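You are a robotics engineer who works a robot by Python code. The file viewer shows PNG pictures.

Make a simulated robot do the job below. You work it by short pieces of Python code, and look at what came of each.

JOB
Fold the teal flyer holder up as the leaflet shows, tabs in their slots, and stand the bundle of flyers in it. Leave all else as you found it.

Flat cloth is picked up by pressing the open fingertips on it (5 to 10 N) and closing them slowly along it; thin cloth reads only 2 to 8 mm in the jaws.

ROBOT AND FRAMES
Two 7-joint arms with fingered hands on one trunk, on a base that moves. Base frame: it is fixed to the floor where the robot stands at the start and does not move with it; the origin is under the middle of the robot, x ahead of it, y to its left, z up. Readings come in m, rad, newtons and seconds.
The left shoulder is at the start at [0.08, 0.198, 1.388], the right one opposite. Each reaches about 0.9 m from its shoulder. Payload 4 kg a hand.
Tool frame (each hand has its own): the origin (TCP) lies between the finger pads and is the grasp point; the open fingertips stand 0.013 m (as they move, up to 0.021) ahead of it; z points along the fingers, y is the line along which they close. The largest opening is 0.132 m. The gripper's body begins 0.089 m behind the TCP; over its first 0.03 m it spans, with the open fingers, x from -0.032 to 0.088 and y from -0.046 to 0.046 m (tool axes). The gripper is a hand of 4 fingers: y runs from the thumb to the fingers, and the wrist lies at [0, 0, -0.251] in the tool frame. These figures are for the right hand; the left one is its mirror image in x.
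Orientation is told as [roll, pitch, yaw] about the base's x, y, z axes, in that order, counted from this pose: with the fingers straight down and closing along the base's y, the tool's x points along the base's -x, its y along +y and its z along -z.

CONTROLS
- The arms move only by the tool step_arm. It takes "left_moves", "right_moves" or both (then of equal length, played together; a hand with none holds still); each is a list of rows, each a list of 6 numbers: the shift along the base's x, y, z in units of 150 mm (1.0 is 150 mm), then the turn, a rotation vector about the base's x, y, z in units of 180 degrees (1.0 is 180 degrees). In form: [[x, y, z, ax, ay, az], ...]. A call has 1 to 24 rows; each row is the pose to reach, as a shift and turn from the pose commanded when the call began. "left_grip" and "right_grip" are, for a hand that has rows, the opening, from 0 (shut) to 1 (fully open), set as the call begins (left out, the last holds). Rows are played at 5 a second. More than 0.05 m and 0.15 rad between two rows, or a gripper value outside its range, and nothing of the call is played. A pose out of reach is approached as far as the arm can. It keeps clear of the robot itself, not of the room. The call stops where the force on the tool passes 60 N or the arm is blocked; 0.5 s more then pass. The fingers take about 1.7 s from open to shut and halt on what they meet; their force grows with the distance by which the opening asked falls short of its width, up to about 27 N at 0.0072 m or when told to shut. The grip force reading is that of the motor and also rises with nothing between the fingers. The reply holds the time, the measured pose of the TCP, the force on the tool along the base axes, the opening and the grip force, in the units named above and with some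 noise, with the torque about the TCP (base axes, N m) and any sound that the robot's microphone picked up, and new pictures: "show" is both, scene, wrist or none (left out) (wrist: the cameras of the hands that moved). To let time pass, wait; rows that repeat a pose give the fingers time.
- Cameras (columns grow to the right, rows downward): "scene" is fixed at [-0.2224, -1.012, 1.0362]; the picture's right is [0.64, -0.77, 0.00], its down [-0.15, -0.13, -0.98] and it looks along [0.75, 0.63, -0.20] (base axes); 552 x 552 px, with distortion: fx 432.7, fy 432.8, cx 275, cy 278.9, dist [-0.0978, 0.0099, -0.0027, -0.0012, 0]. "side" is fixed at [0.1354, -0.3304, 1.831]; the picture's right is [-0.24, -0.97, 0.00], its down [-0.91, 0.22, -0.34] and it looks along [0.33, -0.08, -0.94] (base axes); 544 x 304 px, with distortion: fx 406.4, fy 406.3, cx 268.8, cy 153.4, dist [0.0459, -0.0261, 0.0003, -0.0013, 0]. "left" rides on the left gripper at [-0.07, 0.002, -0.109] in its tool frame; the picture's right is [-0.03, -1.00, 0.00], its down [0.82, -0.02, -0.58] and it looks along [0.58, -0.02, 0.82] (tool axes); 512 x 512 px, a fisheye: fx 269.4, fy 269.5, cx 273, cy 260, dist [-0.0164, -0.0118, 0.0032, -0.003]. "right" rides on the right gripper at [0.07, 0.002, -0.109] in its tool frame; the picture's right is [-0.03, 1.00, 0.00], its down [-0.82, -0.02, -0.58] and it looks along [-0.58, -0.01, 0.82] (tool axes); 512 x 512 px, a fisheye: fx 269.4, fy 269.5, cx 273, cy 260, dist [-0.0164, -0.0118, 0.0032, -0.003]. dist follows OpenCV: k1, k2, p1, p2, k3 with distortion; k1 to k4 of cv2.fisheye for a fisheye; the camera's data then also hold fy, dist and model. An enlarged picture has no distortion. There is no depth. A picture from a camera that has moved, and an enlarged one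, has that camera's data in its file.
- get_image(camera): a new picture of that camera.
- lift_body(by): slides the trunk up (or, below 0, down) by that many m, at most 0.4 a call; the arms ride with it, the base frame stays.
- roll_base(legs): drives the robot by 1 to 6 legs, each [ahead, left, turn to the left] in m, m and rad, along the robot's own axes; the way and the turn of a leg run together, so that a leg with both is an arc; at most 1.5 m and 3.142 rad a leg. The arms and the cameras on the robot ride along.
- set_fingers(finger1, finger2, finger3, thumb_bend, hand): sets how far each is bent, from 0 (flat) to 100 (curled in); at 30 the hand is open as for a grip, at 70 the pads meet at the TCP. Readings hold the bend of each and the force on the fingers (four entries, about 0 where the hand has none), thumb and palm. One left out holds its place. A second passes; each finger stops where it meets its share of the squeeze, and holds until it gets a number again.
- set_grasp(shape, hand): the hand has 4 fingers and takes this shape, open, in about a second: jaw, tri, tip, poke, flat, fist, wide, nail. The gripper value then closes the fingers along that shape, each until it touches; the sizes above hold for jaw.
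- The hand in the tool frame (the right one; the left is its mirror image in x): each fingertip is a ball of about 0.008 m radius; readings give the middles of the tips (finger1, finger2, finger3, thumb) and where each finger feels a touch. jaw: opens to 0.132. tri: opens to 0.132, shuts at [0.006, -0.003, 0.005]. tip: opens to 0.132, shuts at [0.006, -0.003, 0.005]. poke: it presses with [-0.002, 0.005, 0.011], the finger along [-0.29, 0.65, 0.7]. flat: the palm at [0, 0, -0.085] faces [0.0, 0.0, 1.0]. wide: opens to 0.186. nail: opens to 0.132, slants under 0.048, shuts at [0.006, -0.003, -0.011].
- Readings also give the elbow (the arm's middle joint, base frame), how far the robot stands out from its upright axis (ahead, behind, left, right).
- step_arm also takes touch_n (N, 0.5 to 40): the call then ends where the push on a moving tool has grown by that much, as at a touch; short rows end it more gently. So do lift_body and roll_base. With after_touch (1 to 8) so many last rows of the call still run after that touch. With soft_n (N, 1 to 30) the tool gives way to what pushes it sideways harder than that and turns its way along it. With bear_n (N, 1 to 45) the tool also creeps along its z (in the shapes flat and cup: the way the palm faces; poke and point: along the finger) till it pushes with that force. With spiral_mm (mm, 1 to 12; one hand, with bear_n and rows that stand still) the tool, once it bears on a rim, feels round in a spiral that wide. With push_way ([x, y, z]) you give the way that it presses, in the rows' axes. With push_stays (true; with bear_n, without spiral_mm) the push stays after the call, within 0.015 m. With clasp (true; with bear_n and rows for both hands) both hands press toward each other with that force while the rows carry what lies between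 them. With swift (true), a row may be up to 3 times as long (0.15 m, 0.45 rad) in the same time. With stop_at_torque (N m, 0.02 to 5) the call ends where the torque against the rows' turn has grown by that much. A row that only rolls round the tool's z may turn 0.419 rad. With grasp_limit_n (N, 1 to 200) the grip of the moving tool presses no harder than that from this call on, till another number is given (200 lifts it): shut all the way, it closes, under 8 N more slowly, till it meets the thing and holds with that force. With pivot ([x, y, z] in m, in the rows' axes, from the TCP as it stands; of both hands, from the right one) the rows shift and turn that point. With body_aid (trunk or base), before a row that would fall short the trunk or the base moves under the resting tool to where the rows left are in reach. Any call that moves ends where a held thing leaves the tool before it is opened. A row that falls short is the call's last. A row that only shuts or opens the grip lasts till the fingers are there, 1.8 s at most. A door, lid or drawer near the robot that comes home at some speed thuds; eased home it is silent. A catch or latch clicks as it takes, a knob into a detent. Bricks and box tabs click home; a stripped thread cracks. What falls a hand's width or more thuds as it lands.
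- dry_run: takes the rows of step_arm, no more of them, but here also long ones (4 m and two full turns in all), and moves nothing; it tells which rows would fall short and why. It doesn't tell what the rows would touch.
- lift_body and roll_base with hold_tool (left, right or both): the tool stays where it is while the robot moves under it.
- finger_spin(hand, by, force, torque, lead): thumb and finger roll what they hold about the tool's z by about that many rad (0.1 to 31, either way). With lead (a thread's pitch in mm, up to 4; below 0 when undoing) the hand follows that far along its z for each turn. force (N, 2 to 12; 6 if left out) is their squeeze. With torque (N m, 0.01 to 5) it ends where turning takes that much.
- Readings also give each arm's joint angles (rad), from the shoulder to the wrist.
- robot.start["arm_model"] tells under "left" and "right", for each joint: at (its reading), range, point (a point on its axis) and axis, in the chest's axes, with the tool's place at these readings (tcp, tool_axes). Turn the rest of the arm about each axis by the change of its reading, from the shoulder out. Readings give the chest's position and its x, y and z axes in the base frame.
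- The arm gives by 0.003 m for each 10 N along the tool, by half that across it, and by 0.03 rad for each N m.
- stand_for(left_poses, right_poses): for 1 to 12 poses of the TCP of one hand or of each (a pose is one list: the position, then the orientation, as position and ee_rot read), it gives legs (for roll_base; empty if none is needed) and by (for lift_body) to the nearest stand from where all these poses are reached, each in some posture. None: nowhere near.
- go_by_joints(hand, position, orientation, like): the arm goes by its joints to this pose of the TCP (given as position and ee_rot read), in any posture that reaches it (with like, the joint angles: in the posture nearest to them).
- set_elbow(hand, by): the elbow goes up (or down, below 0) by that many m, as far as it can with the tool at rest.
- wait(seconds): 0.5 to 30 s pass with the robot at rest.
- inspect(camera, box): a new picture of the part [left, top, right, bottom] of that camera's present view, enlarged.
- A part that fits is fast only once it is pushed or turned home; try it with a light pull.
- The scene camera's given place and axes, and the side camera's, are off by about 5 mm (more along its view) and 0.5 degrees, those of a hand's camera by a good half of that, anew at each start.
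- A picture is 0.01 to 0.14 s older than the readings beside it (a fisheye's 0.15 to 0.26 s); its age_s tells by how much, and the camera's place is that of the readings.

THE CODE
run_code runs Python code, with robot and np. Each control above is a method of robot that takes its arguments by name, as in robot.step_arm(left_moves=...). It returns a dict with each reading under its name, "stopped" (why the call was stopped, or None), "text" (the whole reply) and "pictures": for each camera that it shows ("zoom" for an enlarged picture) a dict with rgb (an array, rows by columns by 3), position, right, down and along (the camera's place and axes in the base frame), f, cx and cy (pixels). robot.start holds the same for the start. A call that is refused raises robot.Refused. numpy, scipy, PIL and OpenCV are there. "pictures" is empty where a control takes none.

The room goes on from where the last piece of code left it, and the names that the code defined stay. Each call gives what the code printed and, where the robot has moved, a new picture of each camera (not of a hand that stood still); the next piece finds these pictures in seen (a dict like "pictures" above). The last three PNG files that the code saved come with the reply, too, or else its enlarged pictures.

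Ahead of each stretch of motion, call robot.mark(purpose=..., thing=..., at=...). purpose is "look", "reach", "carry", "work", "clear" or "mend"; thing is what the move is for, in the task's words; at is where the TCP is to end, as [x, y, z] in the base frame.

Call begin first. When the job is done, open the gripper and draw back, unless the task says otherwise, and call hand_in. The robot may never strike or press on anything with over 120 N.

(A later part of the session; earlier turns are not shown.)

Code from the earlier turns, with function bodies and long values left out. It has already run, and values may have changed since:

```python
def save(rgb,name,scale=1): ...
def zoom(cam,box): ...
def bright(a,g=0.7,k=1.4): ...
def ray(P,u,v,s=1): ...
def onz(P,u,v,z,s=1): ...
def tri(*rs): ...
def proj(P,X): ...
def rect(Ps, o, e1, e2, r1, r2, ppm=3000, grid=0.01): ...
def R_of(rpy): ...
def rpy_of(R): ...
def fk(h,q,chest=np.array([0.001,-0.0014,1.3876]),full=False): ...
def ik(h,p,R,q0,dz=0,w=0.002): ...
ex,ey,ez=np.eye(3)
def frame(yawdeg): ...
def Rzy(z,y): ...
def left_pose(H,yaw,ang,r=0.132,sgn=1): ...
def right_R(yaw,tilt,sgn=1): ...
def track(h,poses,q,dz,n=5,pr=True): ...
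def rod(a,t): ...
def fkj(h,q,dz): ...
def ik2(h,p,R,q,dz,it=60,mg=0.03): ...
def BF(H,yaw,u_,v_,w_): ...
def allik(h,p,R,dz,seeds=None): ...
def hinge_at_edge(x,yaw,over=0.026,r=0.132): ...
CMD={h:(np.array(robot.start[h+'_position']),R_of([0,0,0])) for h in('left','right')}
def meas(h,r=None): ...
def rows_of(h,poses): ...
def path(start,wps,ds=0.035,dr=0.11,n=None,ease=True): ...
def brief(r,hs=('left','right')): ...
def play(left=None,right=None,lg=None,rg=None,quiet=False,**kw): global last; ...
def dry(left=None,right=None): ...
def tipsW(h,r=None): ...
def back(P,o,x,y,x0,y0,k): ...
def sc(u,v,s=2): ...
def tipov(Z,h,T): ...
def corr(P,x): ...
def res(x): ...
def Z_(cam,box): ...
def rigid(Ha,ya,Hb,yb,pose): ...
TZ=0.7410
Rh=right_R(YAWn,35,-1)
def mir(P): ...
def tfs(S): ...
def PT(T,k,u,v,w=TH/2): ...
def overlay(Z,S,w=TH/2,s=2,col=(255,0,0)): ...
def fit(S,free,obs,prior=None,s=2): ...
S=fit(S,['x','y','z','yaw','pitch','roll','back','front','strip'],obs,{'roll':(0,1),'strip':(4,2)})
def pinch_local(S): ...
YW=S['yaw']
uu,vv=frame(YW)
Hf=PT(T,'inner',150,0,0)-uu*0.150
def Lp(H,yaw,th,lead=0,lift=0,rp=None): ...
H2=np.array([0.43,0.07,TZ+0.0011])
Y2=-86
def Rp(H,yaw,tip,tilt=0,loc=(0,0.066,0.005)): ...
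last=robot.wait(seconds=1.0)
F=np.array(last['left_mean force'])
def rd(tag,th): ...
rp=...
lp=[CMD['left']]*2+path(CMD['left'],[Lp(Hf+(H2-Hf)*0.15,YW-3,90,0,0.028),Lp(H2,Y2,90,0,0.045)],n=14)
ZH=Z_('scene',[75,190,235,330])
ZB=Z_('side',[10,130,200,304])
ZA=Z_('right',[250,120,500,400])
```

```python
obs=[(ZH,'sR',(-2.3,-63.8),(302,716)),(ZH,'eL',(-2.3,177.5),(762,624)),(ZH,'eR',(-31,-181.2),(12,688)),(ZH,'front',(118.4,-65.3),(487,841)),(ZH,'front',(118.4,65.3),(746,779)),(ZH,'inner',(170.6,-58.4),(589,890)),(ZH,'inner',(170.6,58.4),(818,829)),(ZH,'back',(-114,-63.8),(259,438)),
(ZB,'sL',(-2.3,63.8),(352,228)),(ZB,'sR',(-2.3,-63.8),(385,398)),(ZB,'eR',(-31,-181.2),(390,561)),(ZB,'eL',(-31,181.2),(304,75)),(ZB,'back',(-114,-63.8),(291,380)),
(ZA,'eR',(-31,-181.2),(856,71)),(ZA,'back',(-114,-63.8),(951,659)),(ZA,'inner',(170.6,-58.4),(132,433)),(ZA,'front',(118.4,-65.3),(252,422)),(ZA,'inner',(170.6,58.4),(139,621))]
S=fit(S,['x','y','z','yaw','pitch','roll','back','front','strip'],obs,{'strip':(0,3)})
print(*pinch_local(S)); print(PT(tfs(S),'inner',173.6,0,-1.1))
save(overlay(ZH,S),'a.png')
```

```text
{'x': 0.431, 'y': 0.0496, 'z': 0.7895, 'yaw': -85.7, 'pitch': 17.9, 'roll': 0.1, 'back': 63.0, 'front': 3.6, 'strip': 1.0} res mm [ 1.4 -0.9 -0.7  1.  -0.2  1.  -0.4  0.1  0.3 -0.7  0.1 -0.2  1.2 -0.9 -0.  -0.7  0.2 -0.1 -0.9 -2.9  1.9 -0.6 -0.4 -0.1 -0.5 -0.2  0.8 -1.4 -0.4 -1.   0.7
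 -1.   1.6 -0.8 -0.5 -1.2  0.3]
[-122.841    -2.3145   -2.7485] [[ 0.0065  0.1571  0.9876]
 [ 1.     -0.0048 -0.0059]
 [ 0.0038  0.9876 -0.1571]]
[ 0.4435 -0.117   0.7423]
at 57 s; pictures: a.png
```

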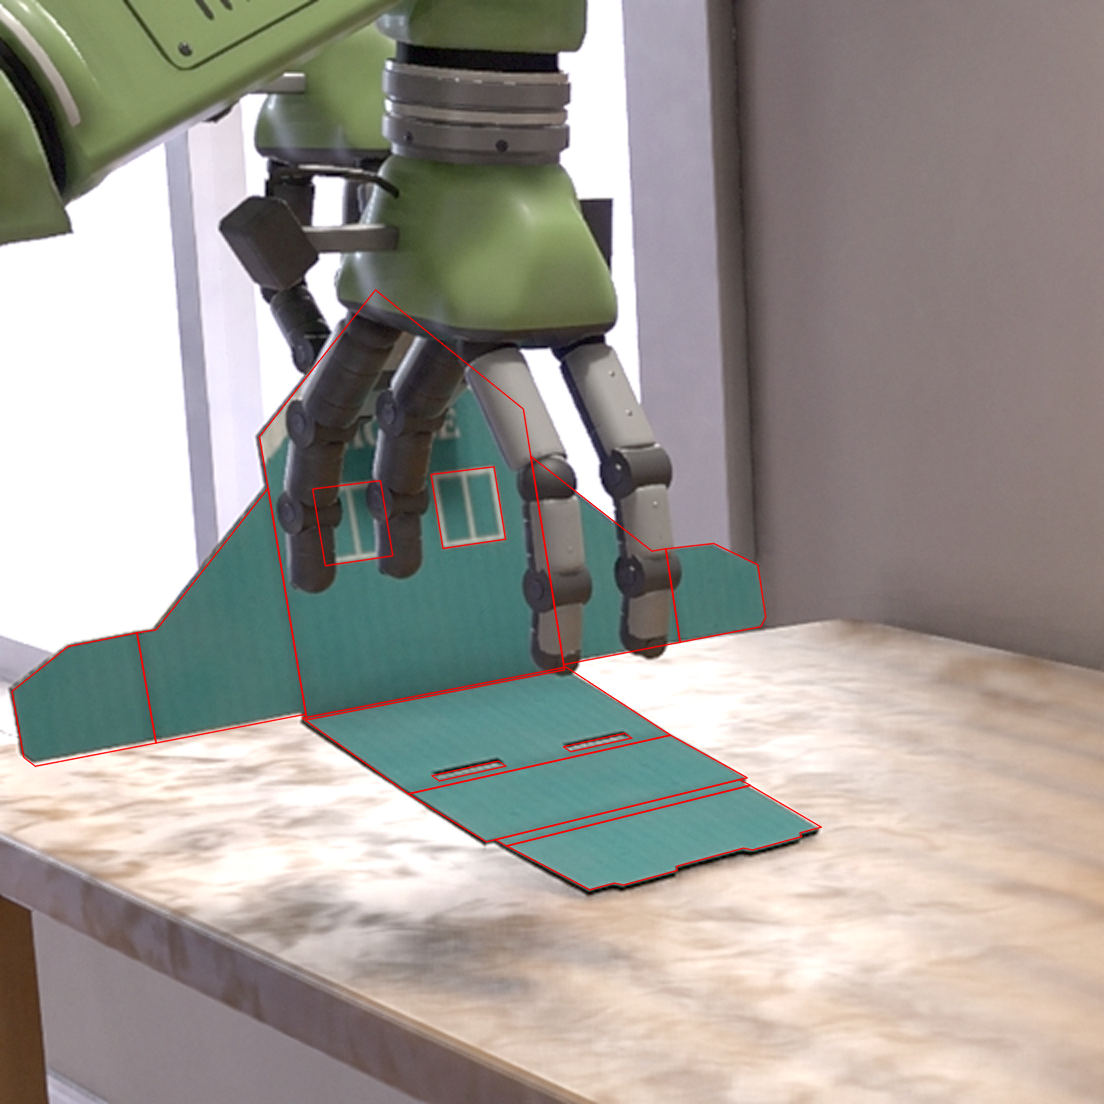

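```python
RP=0.1240; Y2=-85.8; u2,v2=frame(Y2); H2=np.array([0.431,0.049,TZ+0.0011])
lp=path(CMD['left'],[Lp(H2,Y2,80,9,0.0012)],n=6)
robot.mark(purpose='carry',thing='teal flyer holder',at=[float(x) for x in Lp(H2,Y2,88,-2)[0]])
play(left=lp,quiet=True); brief(last,['left'])
lp=[CMD['left']]*3+[Lp(H2,Y2,t,l,0.0012) for t,l in ((82,6),(84,3),(86,0),(88,-2),(89,-2),(89,-2))]
play(left=lp,bear_n=4,push_way=[0,0,-1],push_stays=True)
ZH=Z_('scene',[75,190,235,330]); S.update(x=H2[0],y=H2[1],z=H2[2],yaw=Y2,pitch=0,roll=0,front=0,strip=0,inner=0,back=89); save(overlay(ZH,S),'a.png')
ZB=Z_('side',[10,150,200,304]); save(overlay(ZB,S),'b.png')
ZC=Z_('left',[100,20,400,330]); save(overlay(ZC,S),'c.png')
```

```text
t 58.1 stopped: None
  left [0.4266 0.0709 0.8702] rot [ 0.017  0.002 -3.064] F [0.2, 0.4, 1.4] T [-0.04, 0.01, -0.01] w 0.0 ff [25.8, 25.7, 25.4, 0.0, 25.8, 0.0] q [-0.34 -0.45  1.16  1.17  0.93 -2.41 -0.23]
  > left_touch: [[-0.0177, 0.0001, 0.005], [0.0176, 0.0003, 0.0052], [0.0182, -0.0026, 0.0038], [-0.0173, -0.0041, 0.0041]]
  > left joints allow a turn about the tool's z of: [3.142, -3.316]
t 60.3 stopped: None
  left [0.4285 0.0508 0.8694] rot [ 0.052  0.    -3.066] F [0.0, 0.5, 5.4] T [0.02, 0.02, 0.0] w 0.0005 ff [26.6, 26.8, 26.8, 0.1, 27.2, 0.1] q [-0.37 -0.42  1.16  1.16  0.94 -2.38 -0.22]
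  > left_touch: [[-0.0181, 0.001, 0.0036], [0.0174, 0.0003, 0.004], [0.0169, -0.0026, 0.0041], [-0.0179, -0.0027, 0.0048]]
  > left joints allow a turn about the tool's z of: [3.142, -3.316]
at 60 s; pictures: scene, left, side, a.png, b.png, c.png
```

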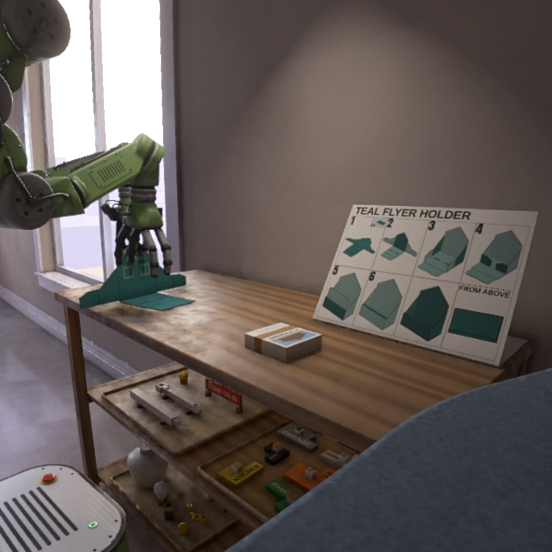

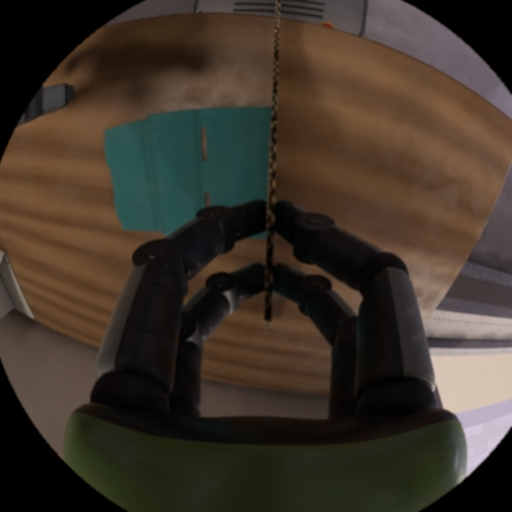

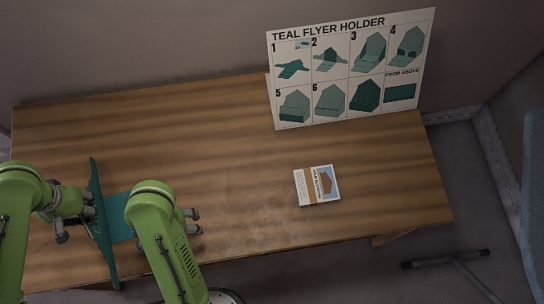

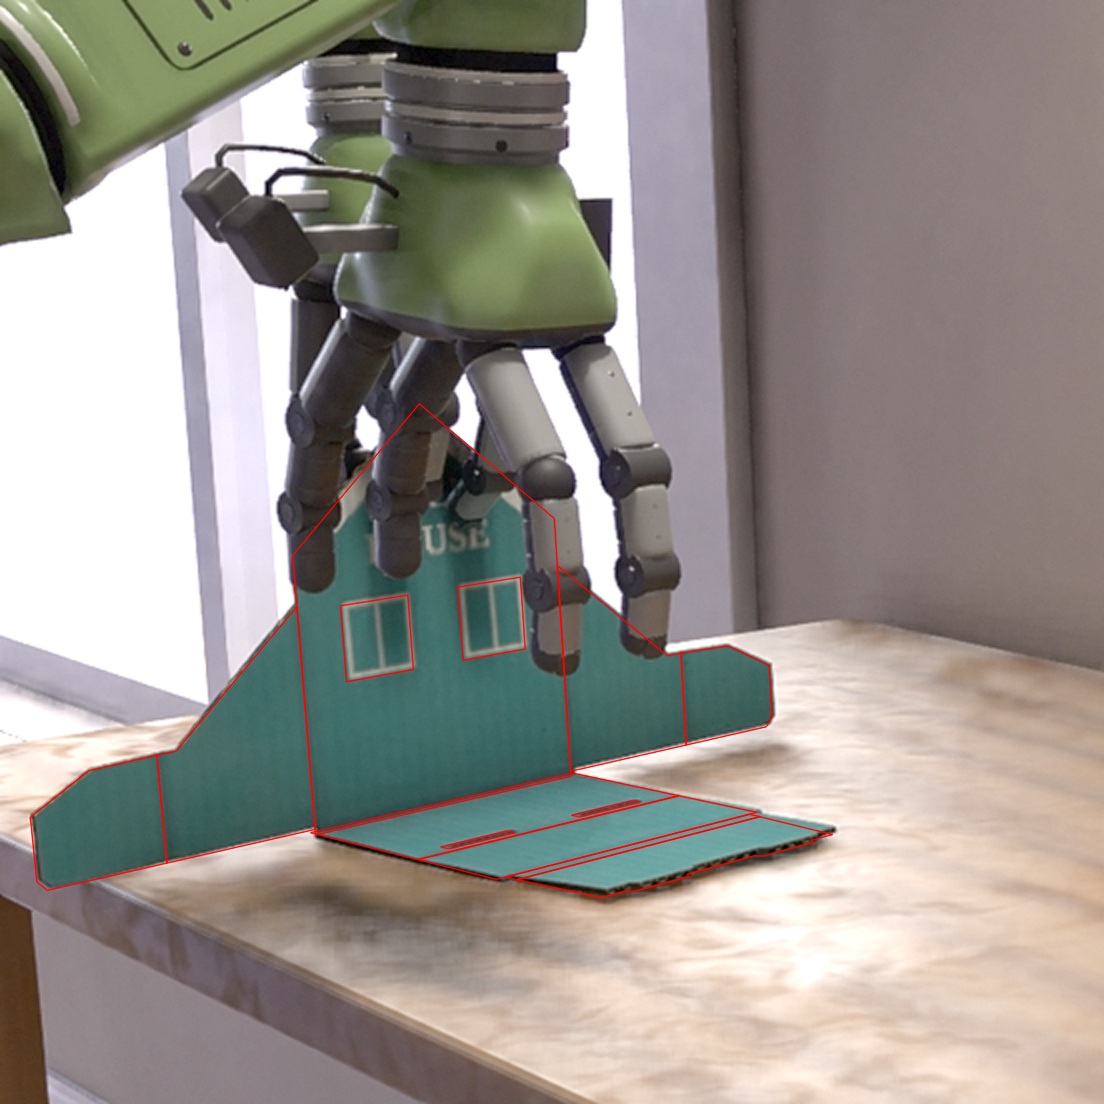

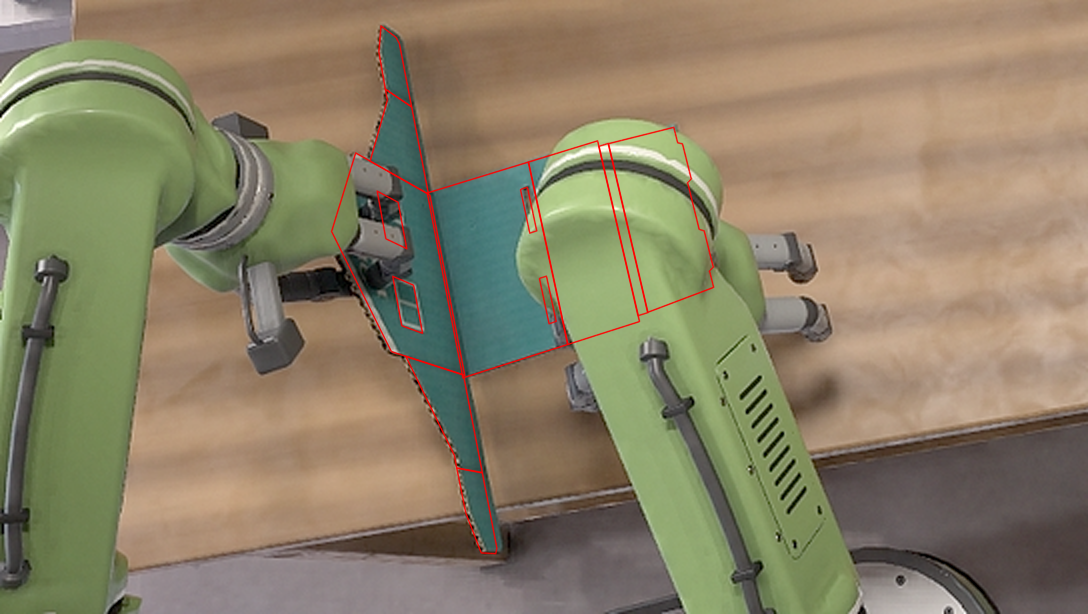

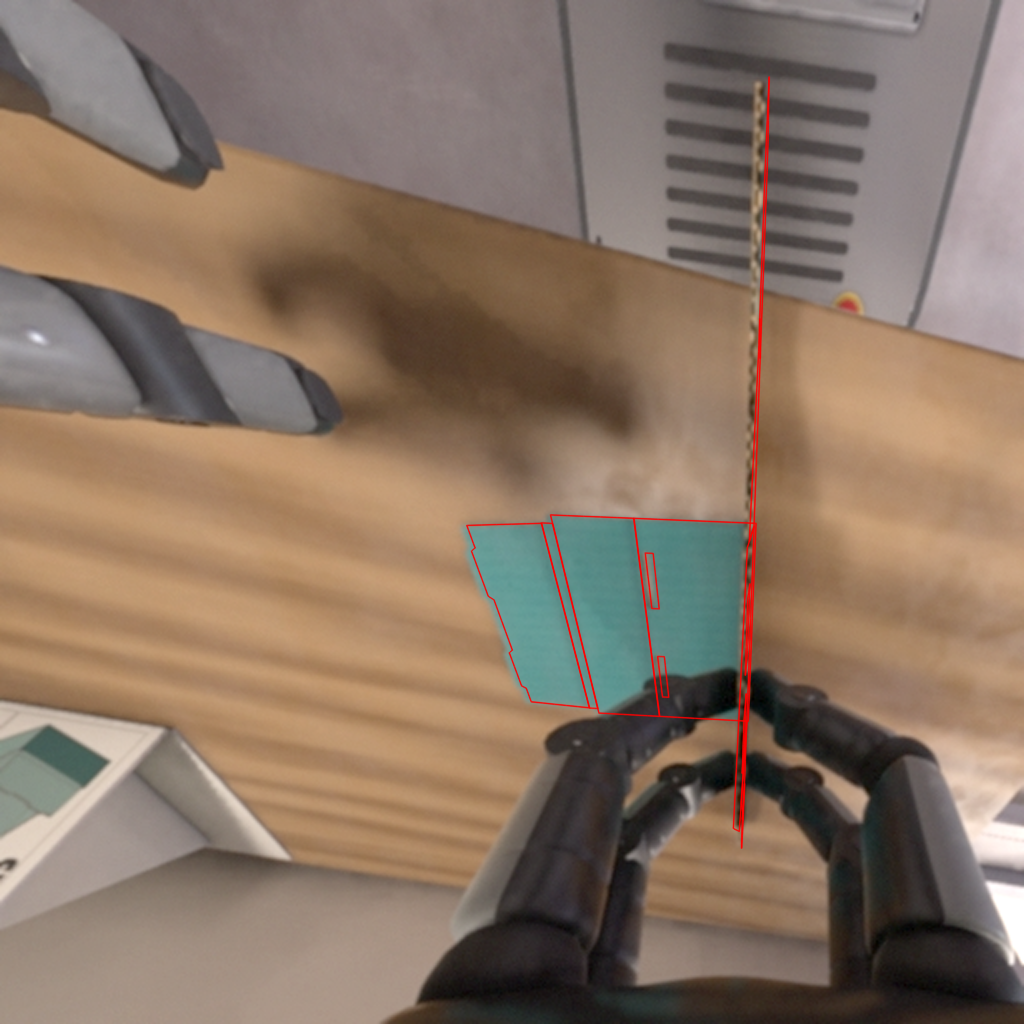

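```python
TL_=5
def peg(pt,side,which='in',tilt=TL_,yp=0.0657):
    # side -1: near wing, +1: far wing; the inboard or outboard rear fingertip at pt (u,v,h in mm)
    x=0.018*side*(1 if which=='in' else -1)
    return Rp(H2,Y2,pt,tilt,(x,yp,0.005))
def wingpt(al,side,rho=50,c=10,h=34):
    a=np.radians(al); return (rho*np.sin(a)-c*np.cos(a),side*(63.8+rho*np.cos(a)+c*np.sin(a)),h)
CMD['right']=Rp(H2*[1,0,1]+[0,0.07,0]-[0.001,0,0],-86,(130,-110,130),6)
print(CMD['right'][0],meas('right')[0])
sd=-1
ap=path(CMD['right'],[peg((30,-114,100),sd),peg((-14,-114,78),sd),peg((-18,-114,50),sd),peg((-17,-114,34),sd)],ds=0.024)
arc=[peg(wingpt(a,sd),sd) for a in np.arange(5,141,15)]
fin=[peg(wingpt(a,sd),sd) for a in np.arange(145,171,5)]
dry(right=(ap+arc)[::2]+fin)
robot.mark(purpose='reach',thing='near side wall of the teal flyer holder',at=[float(x) for x in ap[-1][0]])
play(right=ap)
robot.mark(purpose='work',thing='near side wall of the teal flyer holder',at=[float(x) for x in fin[-1][0]])
play(right=arc); brief(last,['left'])
S.update(sR=140)
ZH=Z_('scene',[95,210,215,330]); save(overlay(ZH,S),'a.png')
ZC=Z_('left',[150,50,330,280]); save(overlay(ZC,S),'c.png')
```

```text
[ 0.334  -0.1334  0.8702] [ 0.3322 -0.1355  0.867 ]
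every row is in reach
right fingertips at the last pose, as now bent (base frame): [[0.378, 0.026, 0.771], [0.414, 0.029, 0.772], [0.424, -0.102, 0.761], [0.388, -0.105, 0.761]]
OFF right [-0.0018 -0.0009 -0.0043]
t 62.8 stopped: None
  right [ 0.3011 -0.0103  0.7711] rot [0.084 0.003 0.074] F [-0.4, 0.2, -0.3] T [0.0, -0.03, 0.0] w 0.117 ff [0.1, 0.1, 0.0, 0.0, 0.0, 0.0] q [-0.64 -0.51  0.61  1.64  0.79 -2.1  -0.27]
  > left_touch: [[-0.0178, 0.0002, 0.0042], [0.0172, -0.0005, 0.0042], [0.0181, -0.0033, 0.0034], [-0.0187, -0.0034, 0.0042]]
  > right joints allow a turn about the tool's z of: [3.316, -2.793]
t 65.3 stopped: None
  right [ 0.3889 -0.0609  0.7767] rot [ 0.086 -0.001  0.074] F [-1.0, -0.7, 0.1] T [-0.03, -0.01, 0.02] w 0.1157 ff [0.1, 1.1, 0.0, 0.1, 0.0, 0.0] q [-0.36 -0.34  0.61  1.49  0.83 -2.15 -0.53]
  > left_touch: [[-0.0179, 0.0005, 0.0051], [0.0179, -0.0004, 0.0045], [0.0178, -0.0026, 0.0045], [-0.0179, -0.0032, 0.0046]]
  > right_touch: [-, [-0.0231, 0.0704, 0.0063], -, -]
  > right joints allow a turn about the tool's z of: [3.665, -2.443]
t 65.3 stopped: None
  left [0.4288 0.0503 0.8689] rot [ 0.058 -0.003 -3.06 ] F [1.9, 0.5, 3.9] T [-0.08, 0.0, 0.1] w 0.0005 ff [27.6, 25.5, 28.2, 0.0, 25.0, 0.1] q [-0.37 -0.41  1.12  1.18  0.95 -2.38 -0.21]
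  > left_touch: [[-0.0179, 0.0005, 0.0051], [0.0179, -0.0004, 0.0045], [0.0178, -0.0026, 0.0045], [-0.0179, -0.0032, 0.0046]]
  > right_touch: [-, [-0.0231, 0.0704, 0.0063], -, -]
  > right joints allow a turn about the tool's z of: [3.665, -2.443]
at 65 s; pictures: scene, right, side, a.png, c.png
```

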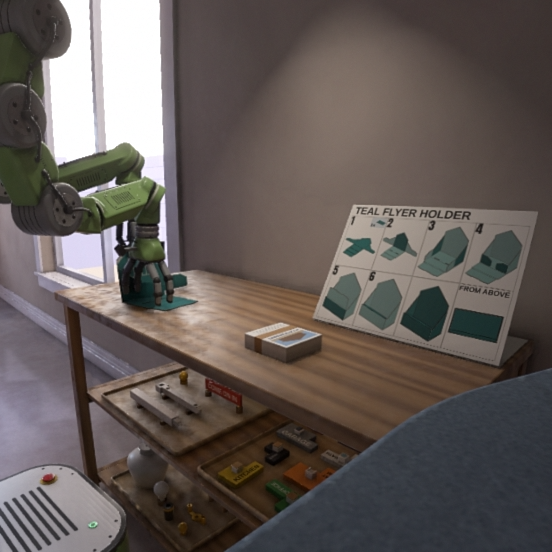

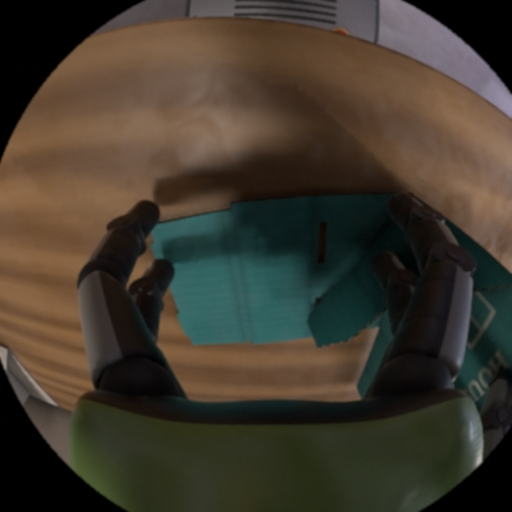

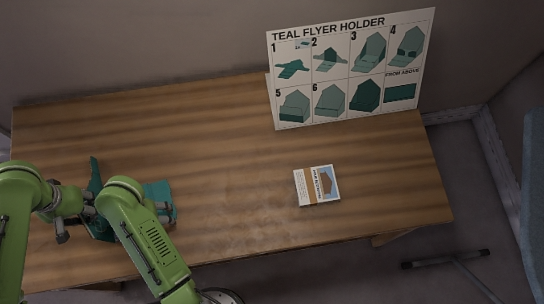

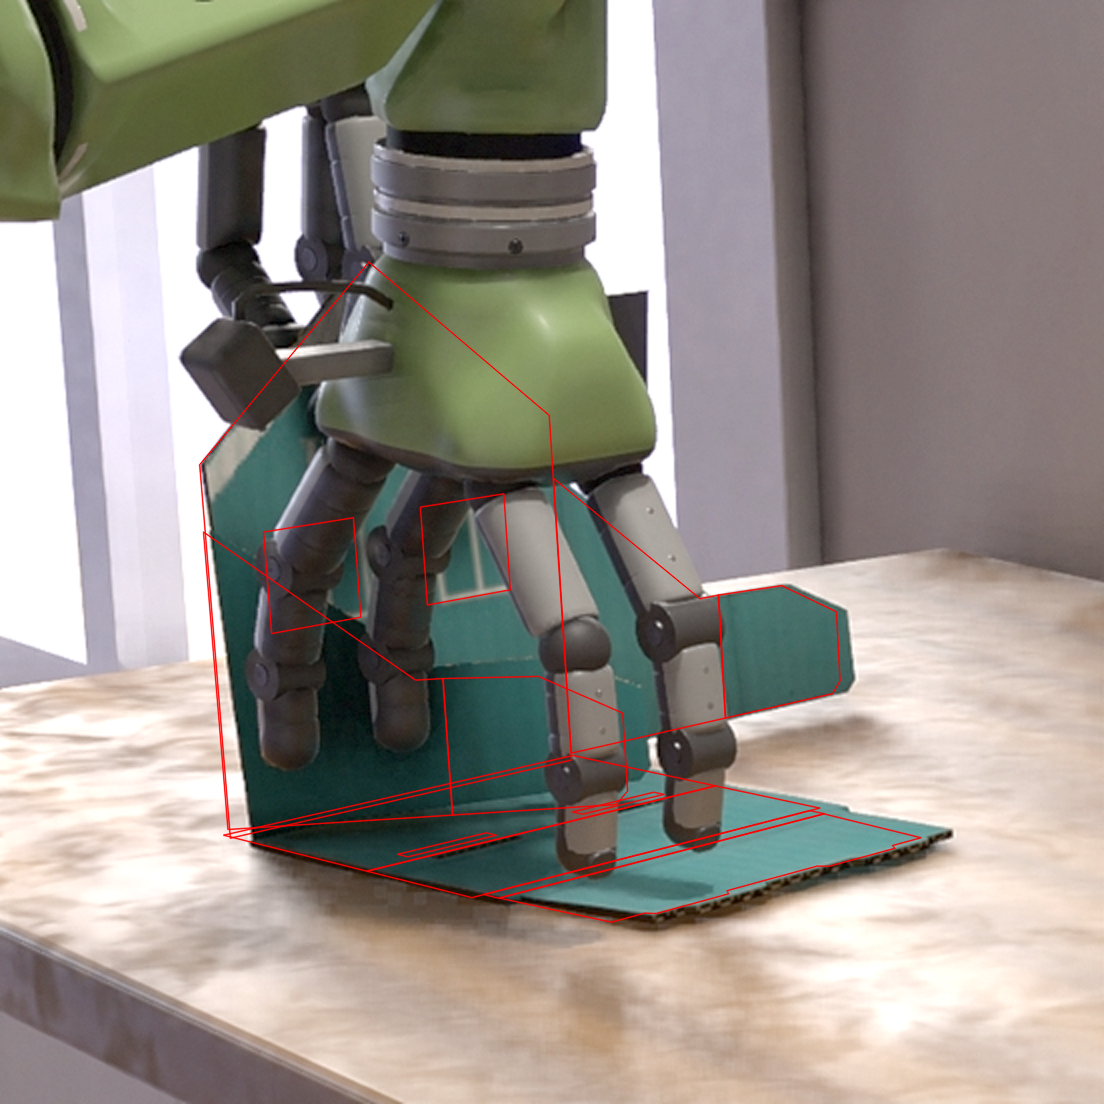

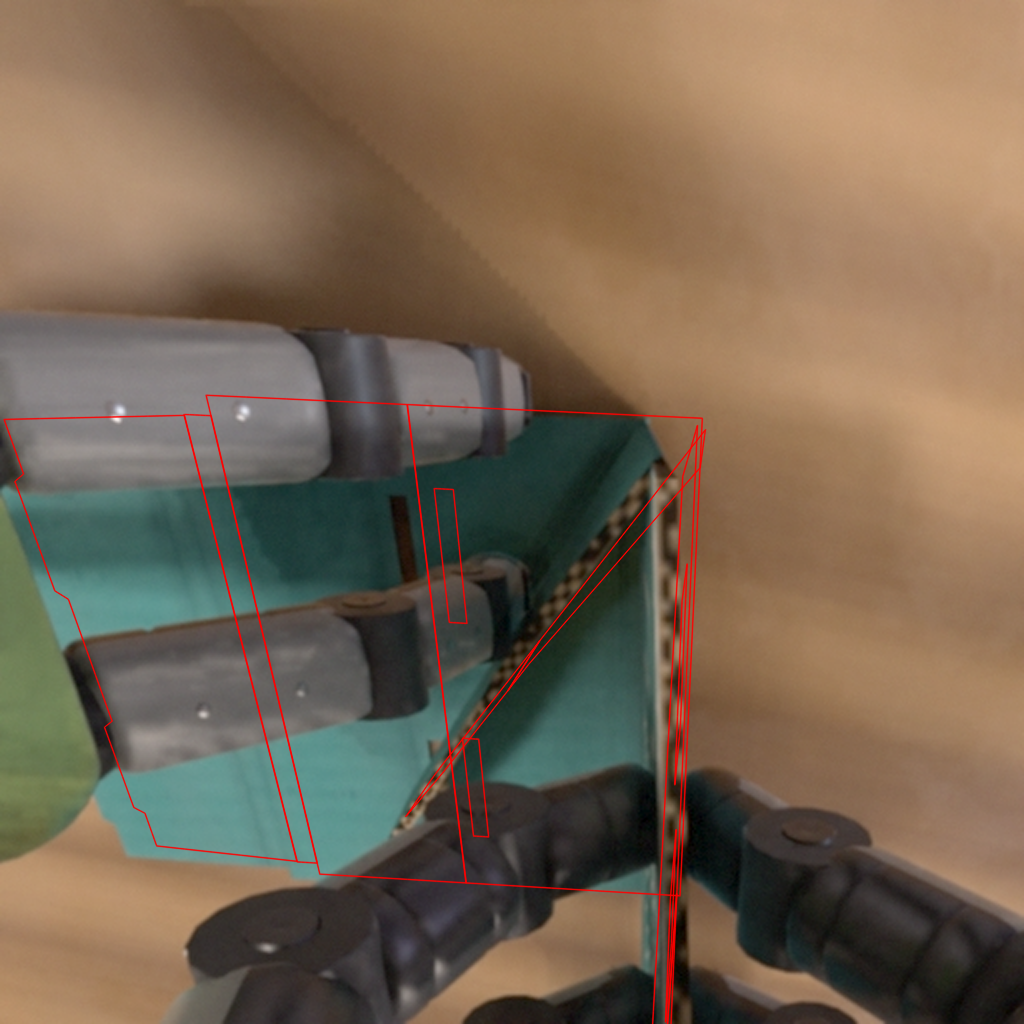

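```python
ZA=Z_('right',[140,170,440,400])
obs=[(ZH,'base',(0,-65.3),(252,842)),(ZH,'inner',(170.6,-58.4),(653,915)),(ZH,'inner',(170.6,58.4),(951,828)),(ZH,'front',(118.4,65.3),(848,806)),(ZH,'eL',(-31,181.2),(847,612)),(ZH,'eL',(-6.3,181.2),(856,680)),(ZH,'back',(-114,-63.8),(206,464)),(ZH,'eR',(-6.3,-181.2,-1.1),(648,766)),
(ZC,'base',(0,-65.3),(647,416)),(ZC,'inner',(170.6,58.4),(125,857)),(ZC,'base',(63.4,-48),(397,496)),(ZC,'back',(-114,-63.8,0),(661,467)),(ZC,'eR',(-45,-129,0),(447,770))]
S=fit(S,['x','y','yaw','back','sR','sL','inner'],obs[:-1],{'sL':(0,1)})
save(overlay(ZA,S),'a.png'); save(overlay(ZC,S),'c.png'); print(*pinch_local(S))
```

```text
{'x': 0.4321, 'y': 0.0377, 'yaw': -84.5, 'back': 84.3, 'sR': 149.2, 'sL': 0.4, 'inner': 3.9} res mm [-0.8 -0.3 -0.3 -0.   0.6  0.4  0.1  1.3  0.1  0.3 -0.4  0.9  0.2  0.9 -0.3  0.4  0.1  0.2  0.1  0.8 -0.5 -0.5  0.3  1.   0.4]
[-122.8246   -2.073    -2.1572] [[ 0.0044  0.041   0.9991]
 [ 0.9999 -0.0143 -0.0038]
 [ 0.0141  0.9991 -0.0411]]
at 65 s; pictures: a.png, c.png
```

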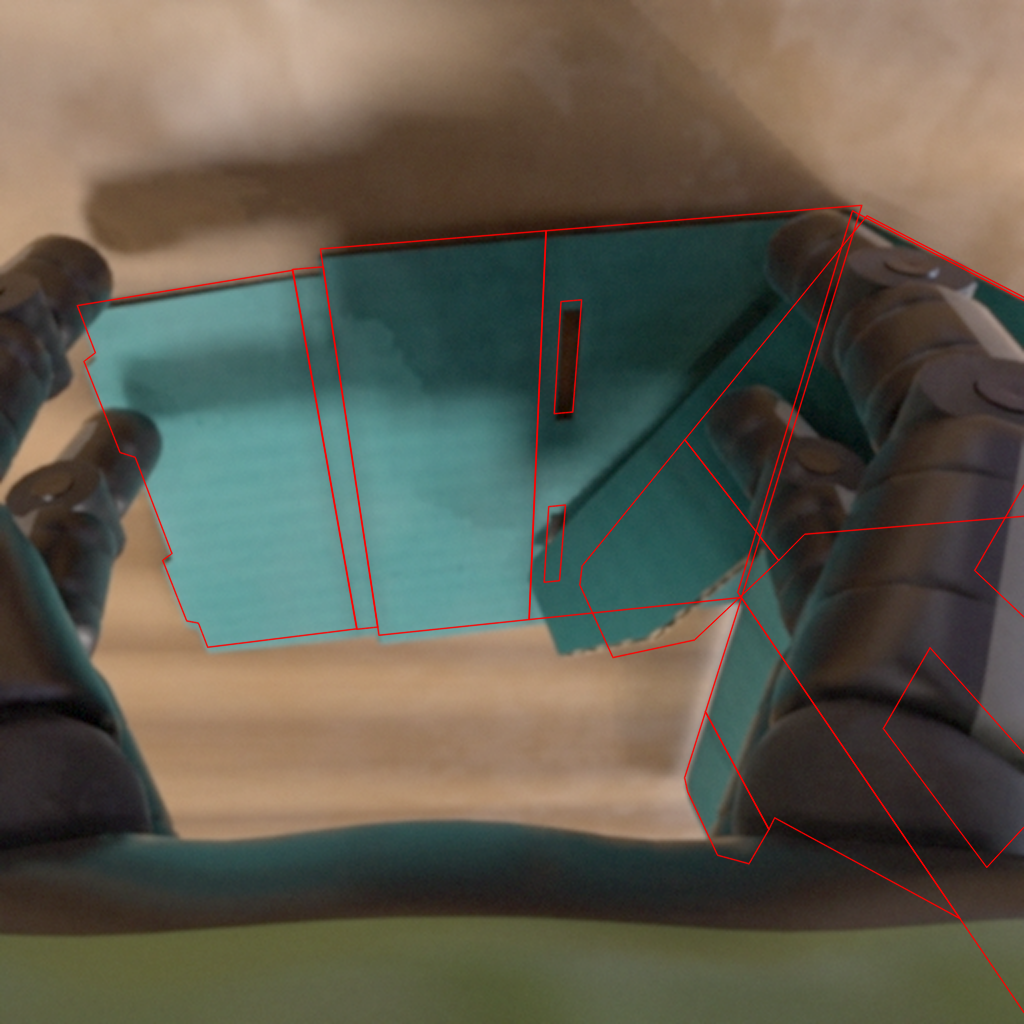

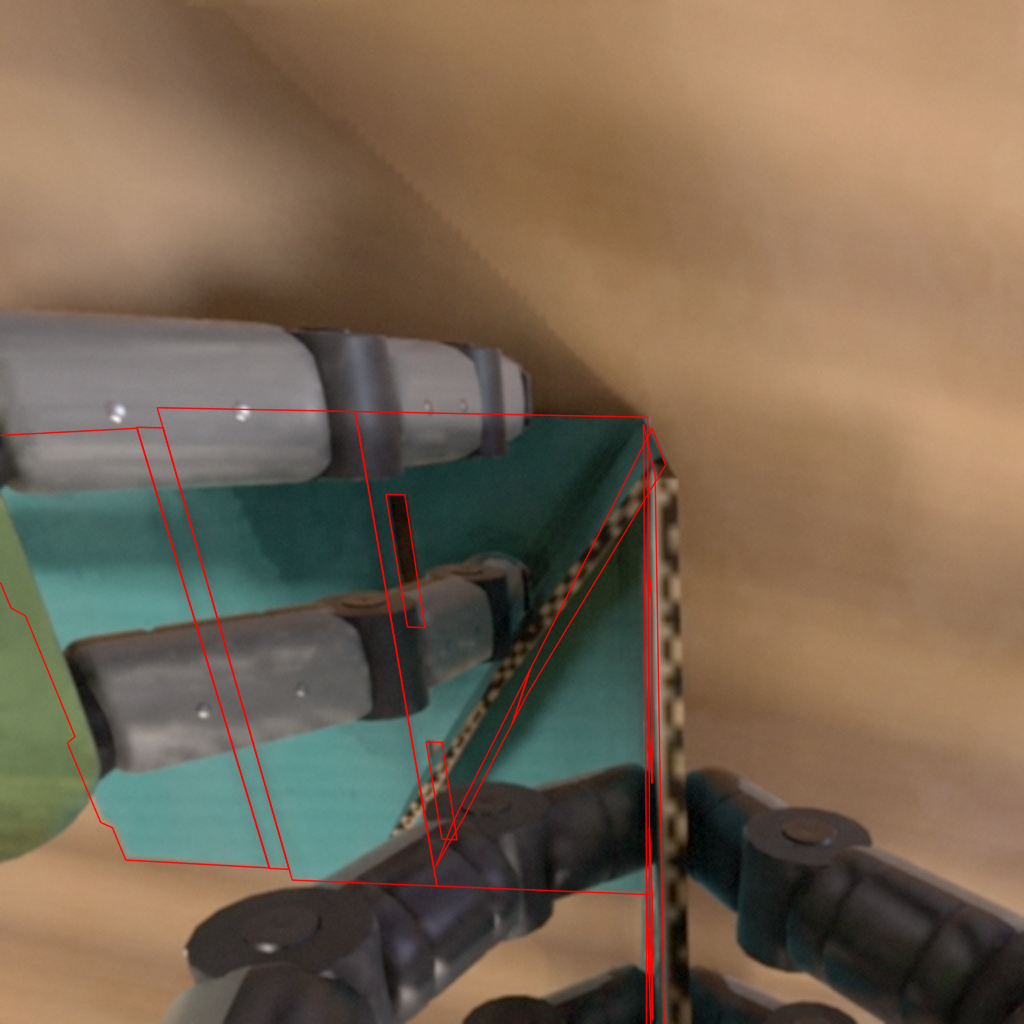

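```python
obs2=obs[:7]+obs[8:-1]+[(ZA,'eR',(-31,-181.2,-1.1),(562,655)),(ZA,'eR',(-6.3,-181.2,-1.1),(533,556)),(ZA,'inner',(170.6,58.4),(208,652)),(ZA,'front',(118.4,-65.3),(323,256)),(ZC,'sR',(-69,-92.5,0),(560,590))]
S=fit(S,['x','y','yaw','back','sR','sL','inner'],obs2[:-1],{'sL':(0,1)})
def setframe():
    global H2,Y2,u2,v2
    H2=np.array([S['x'],S['y'],S['z']]); Y2=S['yaw']; u2,v2=frame(Y2)
def loc(p): d=(p-H2)*1000; return np.array([d@u2,d@v2,d[2]])
setframe(); print([loc(t).round(1) for t in tipsW('right')])
def wingpt(al,side,rho=50,c=10,h=34):
    a=np.radians(al); return (rho*np.sin(a)-c*np.cos(a)-h/np.tan(np.radians(S['back'])),side*(63.8+rho*np.cos(a)+c*np.sin(a)),h)
print(wingpt(S['sR'],-1))
fin=[peg(wingpt(a,sd,c=9),sd) for a in (147,152,157,162,166,170)]
robot.mark(purpose='work',thing='near side wall of the teal flyer holder',at=[float(x) for x in fin[-1][0]])
play(right=fin,touch_n=4); brief(last,['left']); print([loc(t).round(1) for t in tipsW('right')])
ZA=Z_('right',[140,170,440,400]); S.update(sR=170); save(overlay(ZA,S),'a.png')
ZC=Z_('left',[150,50,330,280]); save(overlay(ZC,S),'b.png')
```

```text
{'x': 0.4321, 'y': 0.038, 'yaw': -84.4, 'back': 84.5, 'sR': 141.6, 'sL': 0.6, 'inner': 4.4} res mm [-0.8 -0.4 -0.2 -0.5  0.5 -0.1 -0.   1.2  0.   0.3 -0.5  0.8  0.3  0.8  0.2  0.2  0.4  1.3 -0.3 -0.3  0.1  1.  -0.3 -3.  -0.3  3.7  0.2 -1.1 -0.5 -1.4  0.6]
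[array([ 27.5, -69.1,  34. ]), array([ 32.1, -33. ,  34. ]), array([159.4, -37.1,  24.4]), array([158.4, -72.4,  23.5])]
(np.float64(35.60849815814998), np.float64(-30.821206603709005), 34)
t 67.1 stopped: None
  right [ 0.405  -0.0461  0.7769] rot [ 0.087 -0.001  0.1  ] F [-0.3, -1.3, -1.0] T [0.0, 0.02, 0.03] w 0.1165 ff [0.0, 0.8, 0.1, 0.0, 0.1, 0.0] q [-0.38 -0.26  0.6   1.42  0.83 -2.14 -0.53]
  > left_touch: [[-0.0185, 0.0003, 0.0051], [0.0188, 0.0006, 0.005], [0.0182, -0.0024, 0.0036], [-0.0176, -0.0028, 0.0035]]
  > right_touch: [-, [-0.0227, 0.0749, 0.005], -, -]
  > right joints allow a turn about the tool's z of: [3.665, -2.443]
t 67.1 stopped: None
  left [0.4287 0.0503 0.8689] rot [ 0.058 -0.001 -3.062] F [1.0, -0.3, 3.8] T [-0.08, -0.01, 0.07] w 0.0005 ff [27.6, 25.9, 27.8, 0.1, 25.5, 0.1] q [-0.37 -0.41  1.12  1.18  0.95 -2.38 -0.22]
  > left_touch: [[-0.0185, 0.0003, 0.0051], [0.0188, 0.0006, 0.005], [0.0182, -0.0024, 0.0036], [-0.0176, -0.0028, 0.0035]]
  > right_touch: [-, [-0.0227, 0.0749, 0.005], -, -]
  > right joints allow a turn about the tool's z of: [3.665, -2.443]
[array([ 14.8, -53.3,  34.2]), array([ 14.7, -17.3,  35.1]), array([145.8, -17.9,  24.5]), array([145.7, -53.2,  23.6])]
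at 67 s; pictures: scene, right, side, a.png, b.png
```

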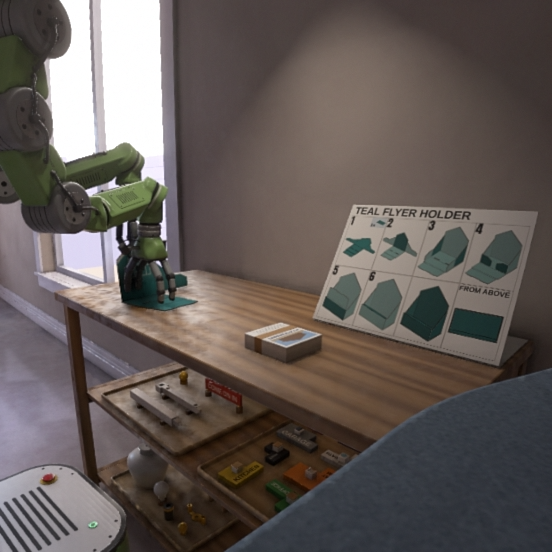

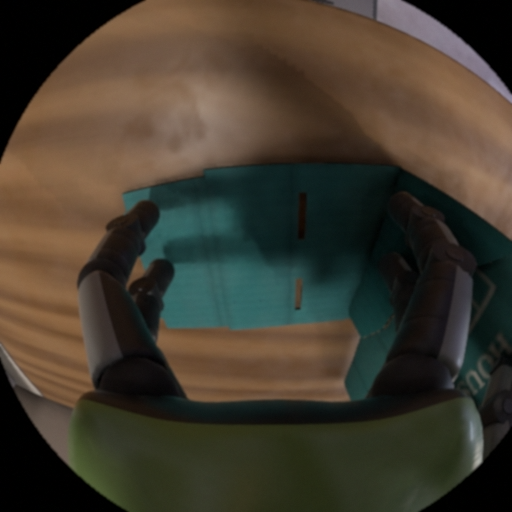

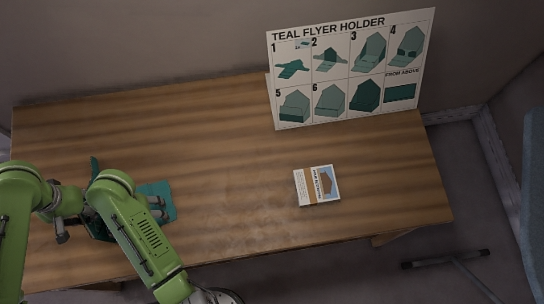

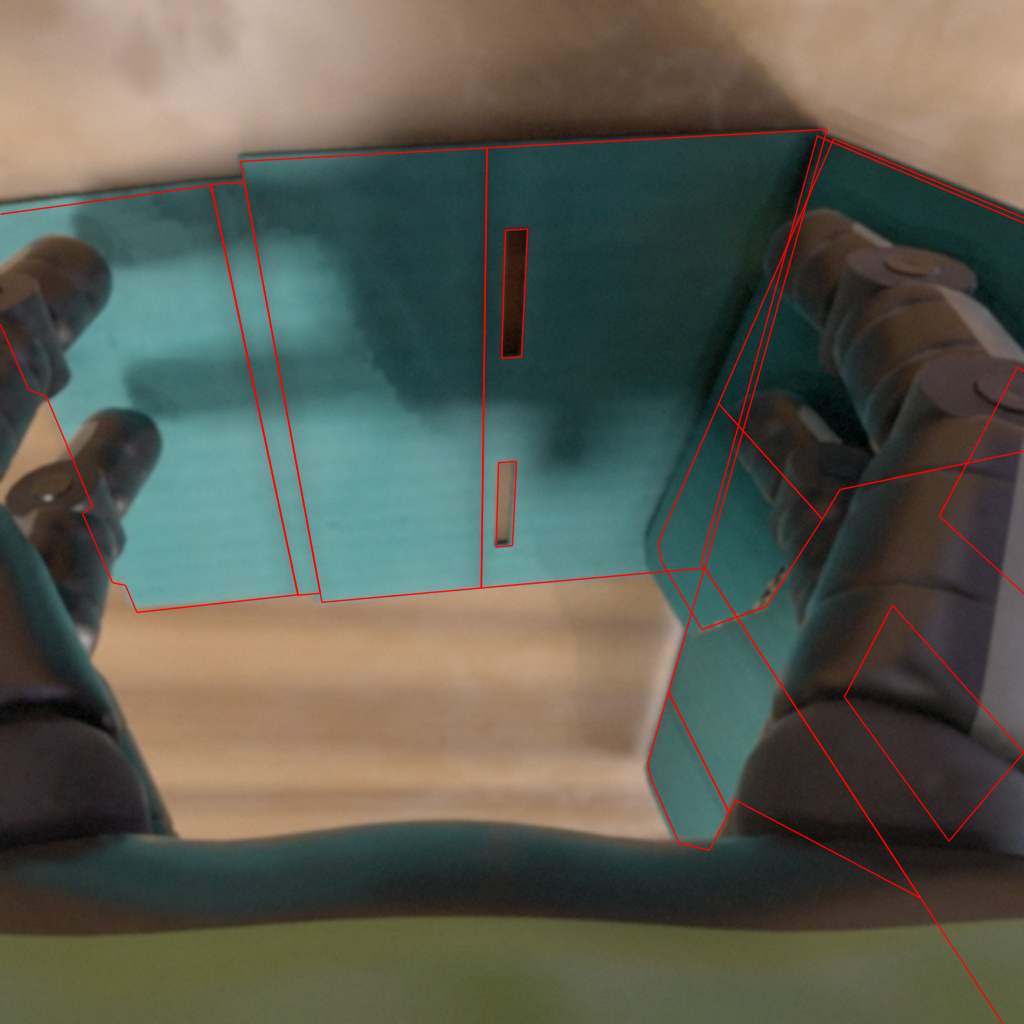

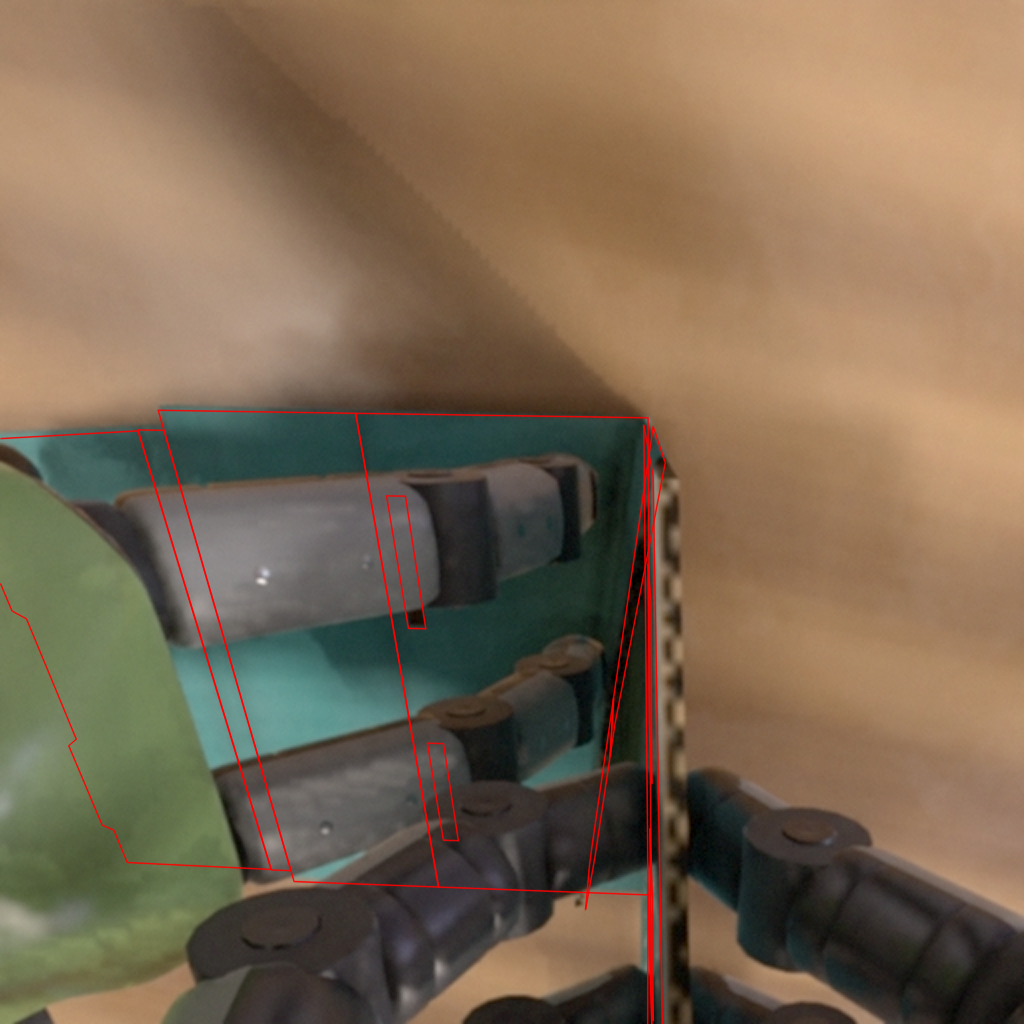

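```python
ret=[peg(wingpt(a,sd,h=h),sd) for a,h in ((160,34),(142,34),(122,34),(102,35),(84,38),(70,48),(66,66),(70,84))]
robot.mark(purpose='clear',thing='near side wall of the teal flyer holder',at=[float(x) for x in ret[-1][0]])
play(right=ret)
S.update(sR=85)
ZA=Z_('right',[200,170,480,400]); save(overlay(ZA,S),'a.png')
ZC=Z_('left',[120,50,330,280]); save(overlay(ZC,S),'b.png')
```

```text
t 69.2 stopped: None
  right [ 0.3337 -0.0745  0.8259] rot [ 0.087 -0.001  0.1  ] F [0.8, -0.2, 0.3] T [-0.01, 0.0, 0.01] w 0.1163 ff [0.0, 0.1, 0.0, 0.1, 0.1, 0.0] q [-0.38 -0.6   0.79  1.68  0.96 -2.34 -0.4 ]
  > left_touch: [[-0.0177, 0.0005, 0.0048], [0.0183, 0.0003, 0.0051], [0.0185, -0.0029, 0.0045], [-0.0179, -0.0028, 0.004]]
  > right joints allow a turn about the tool's z of: [3.665, -2.793]
at 69 s; pictures: scene, right, side, a.png, b.png
```

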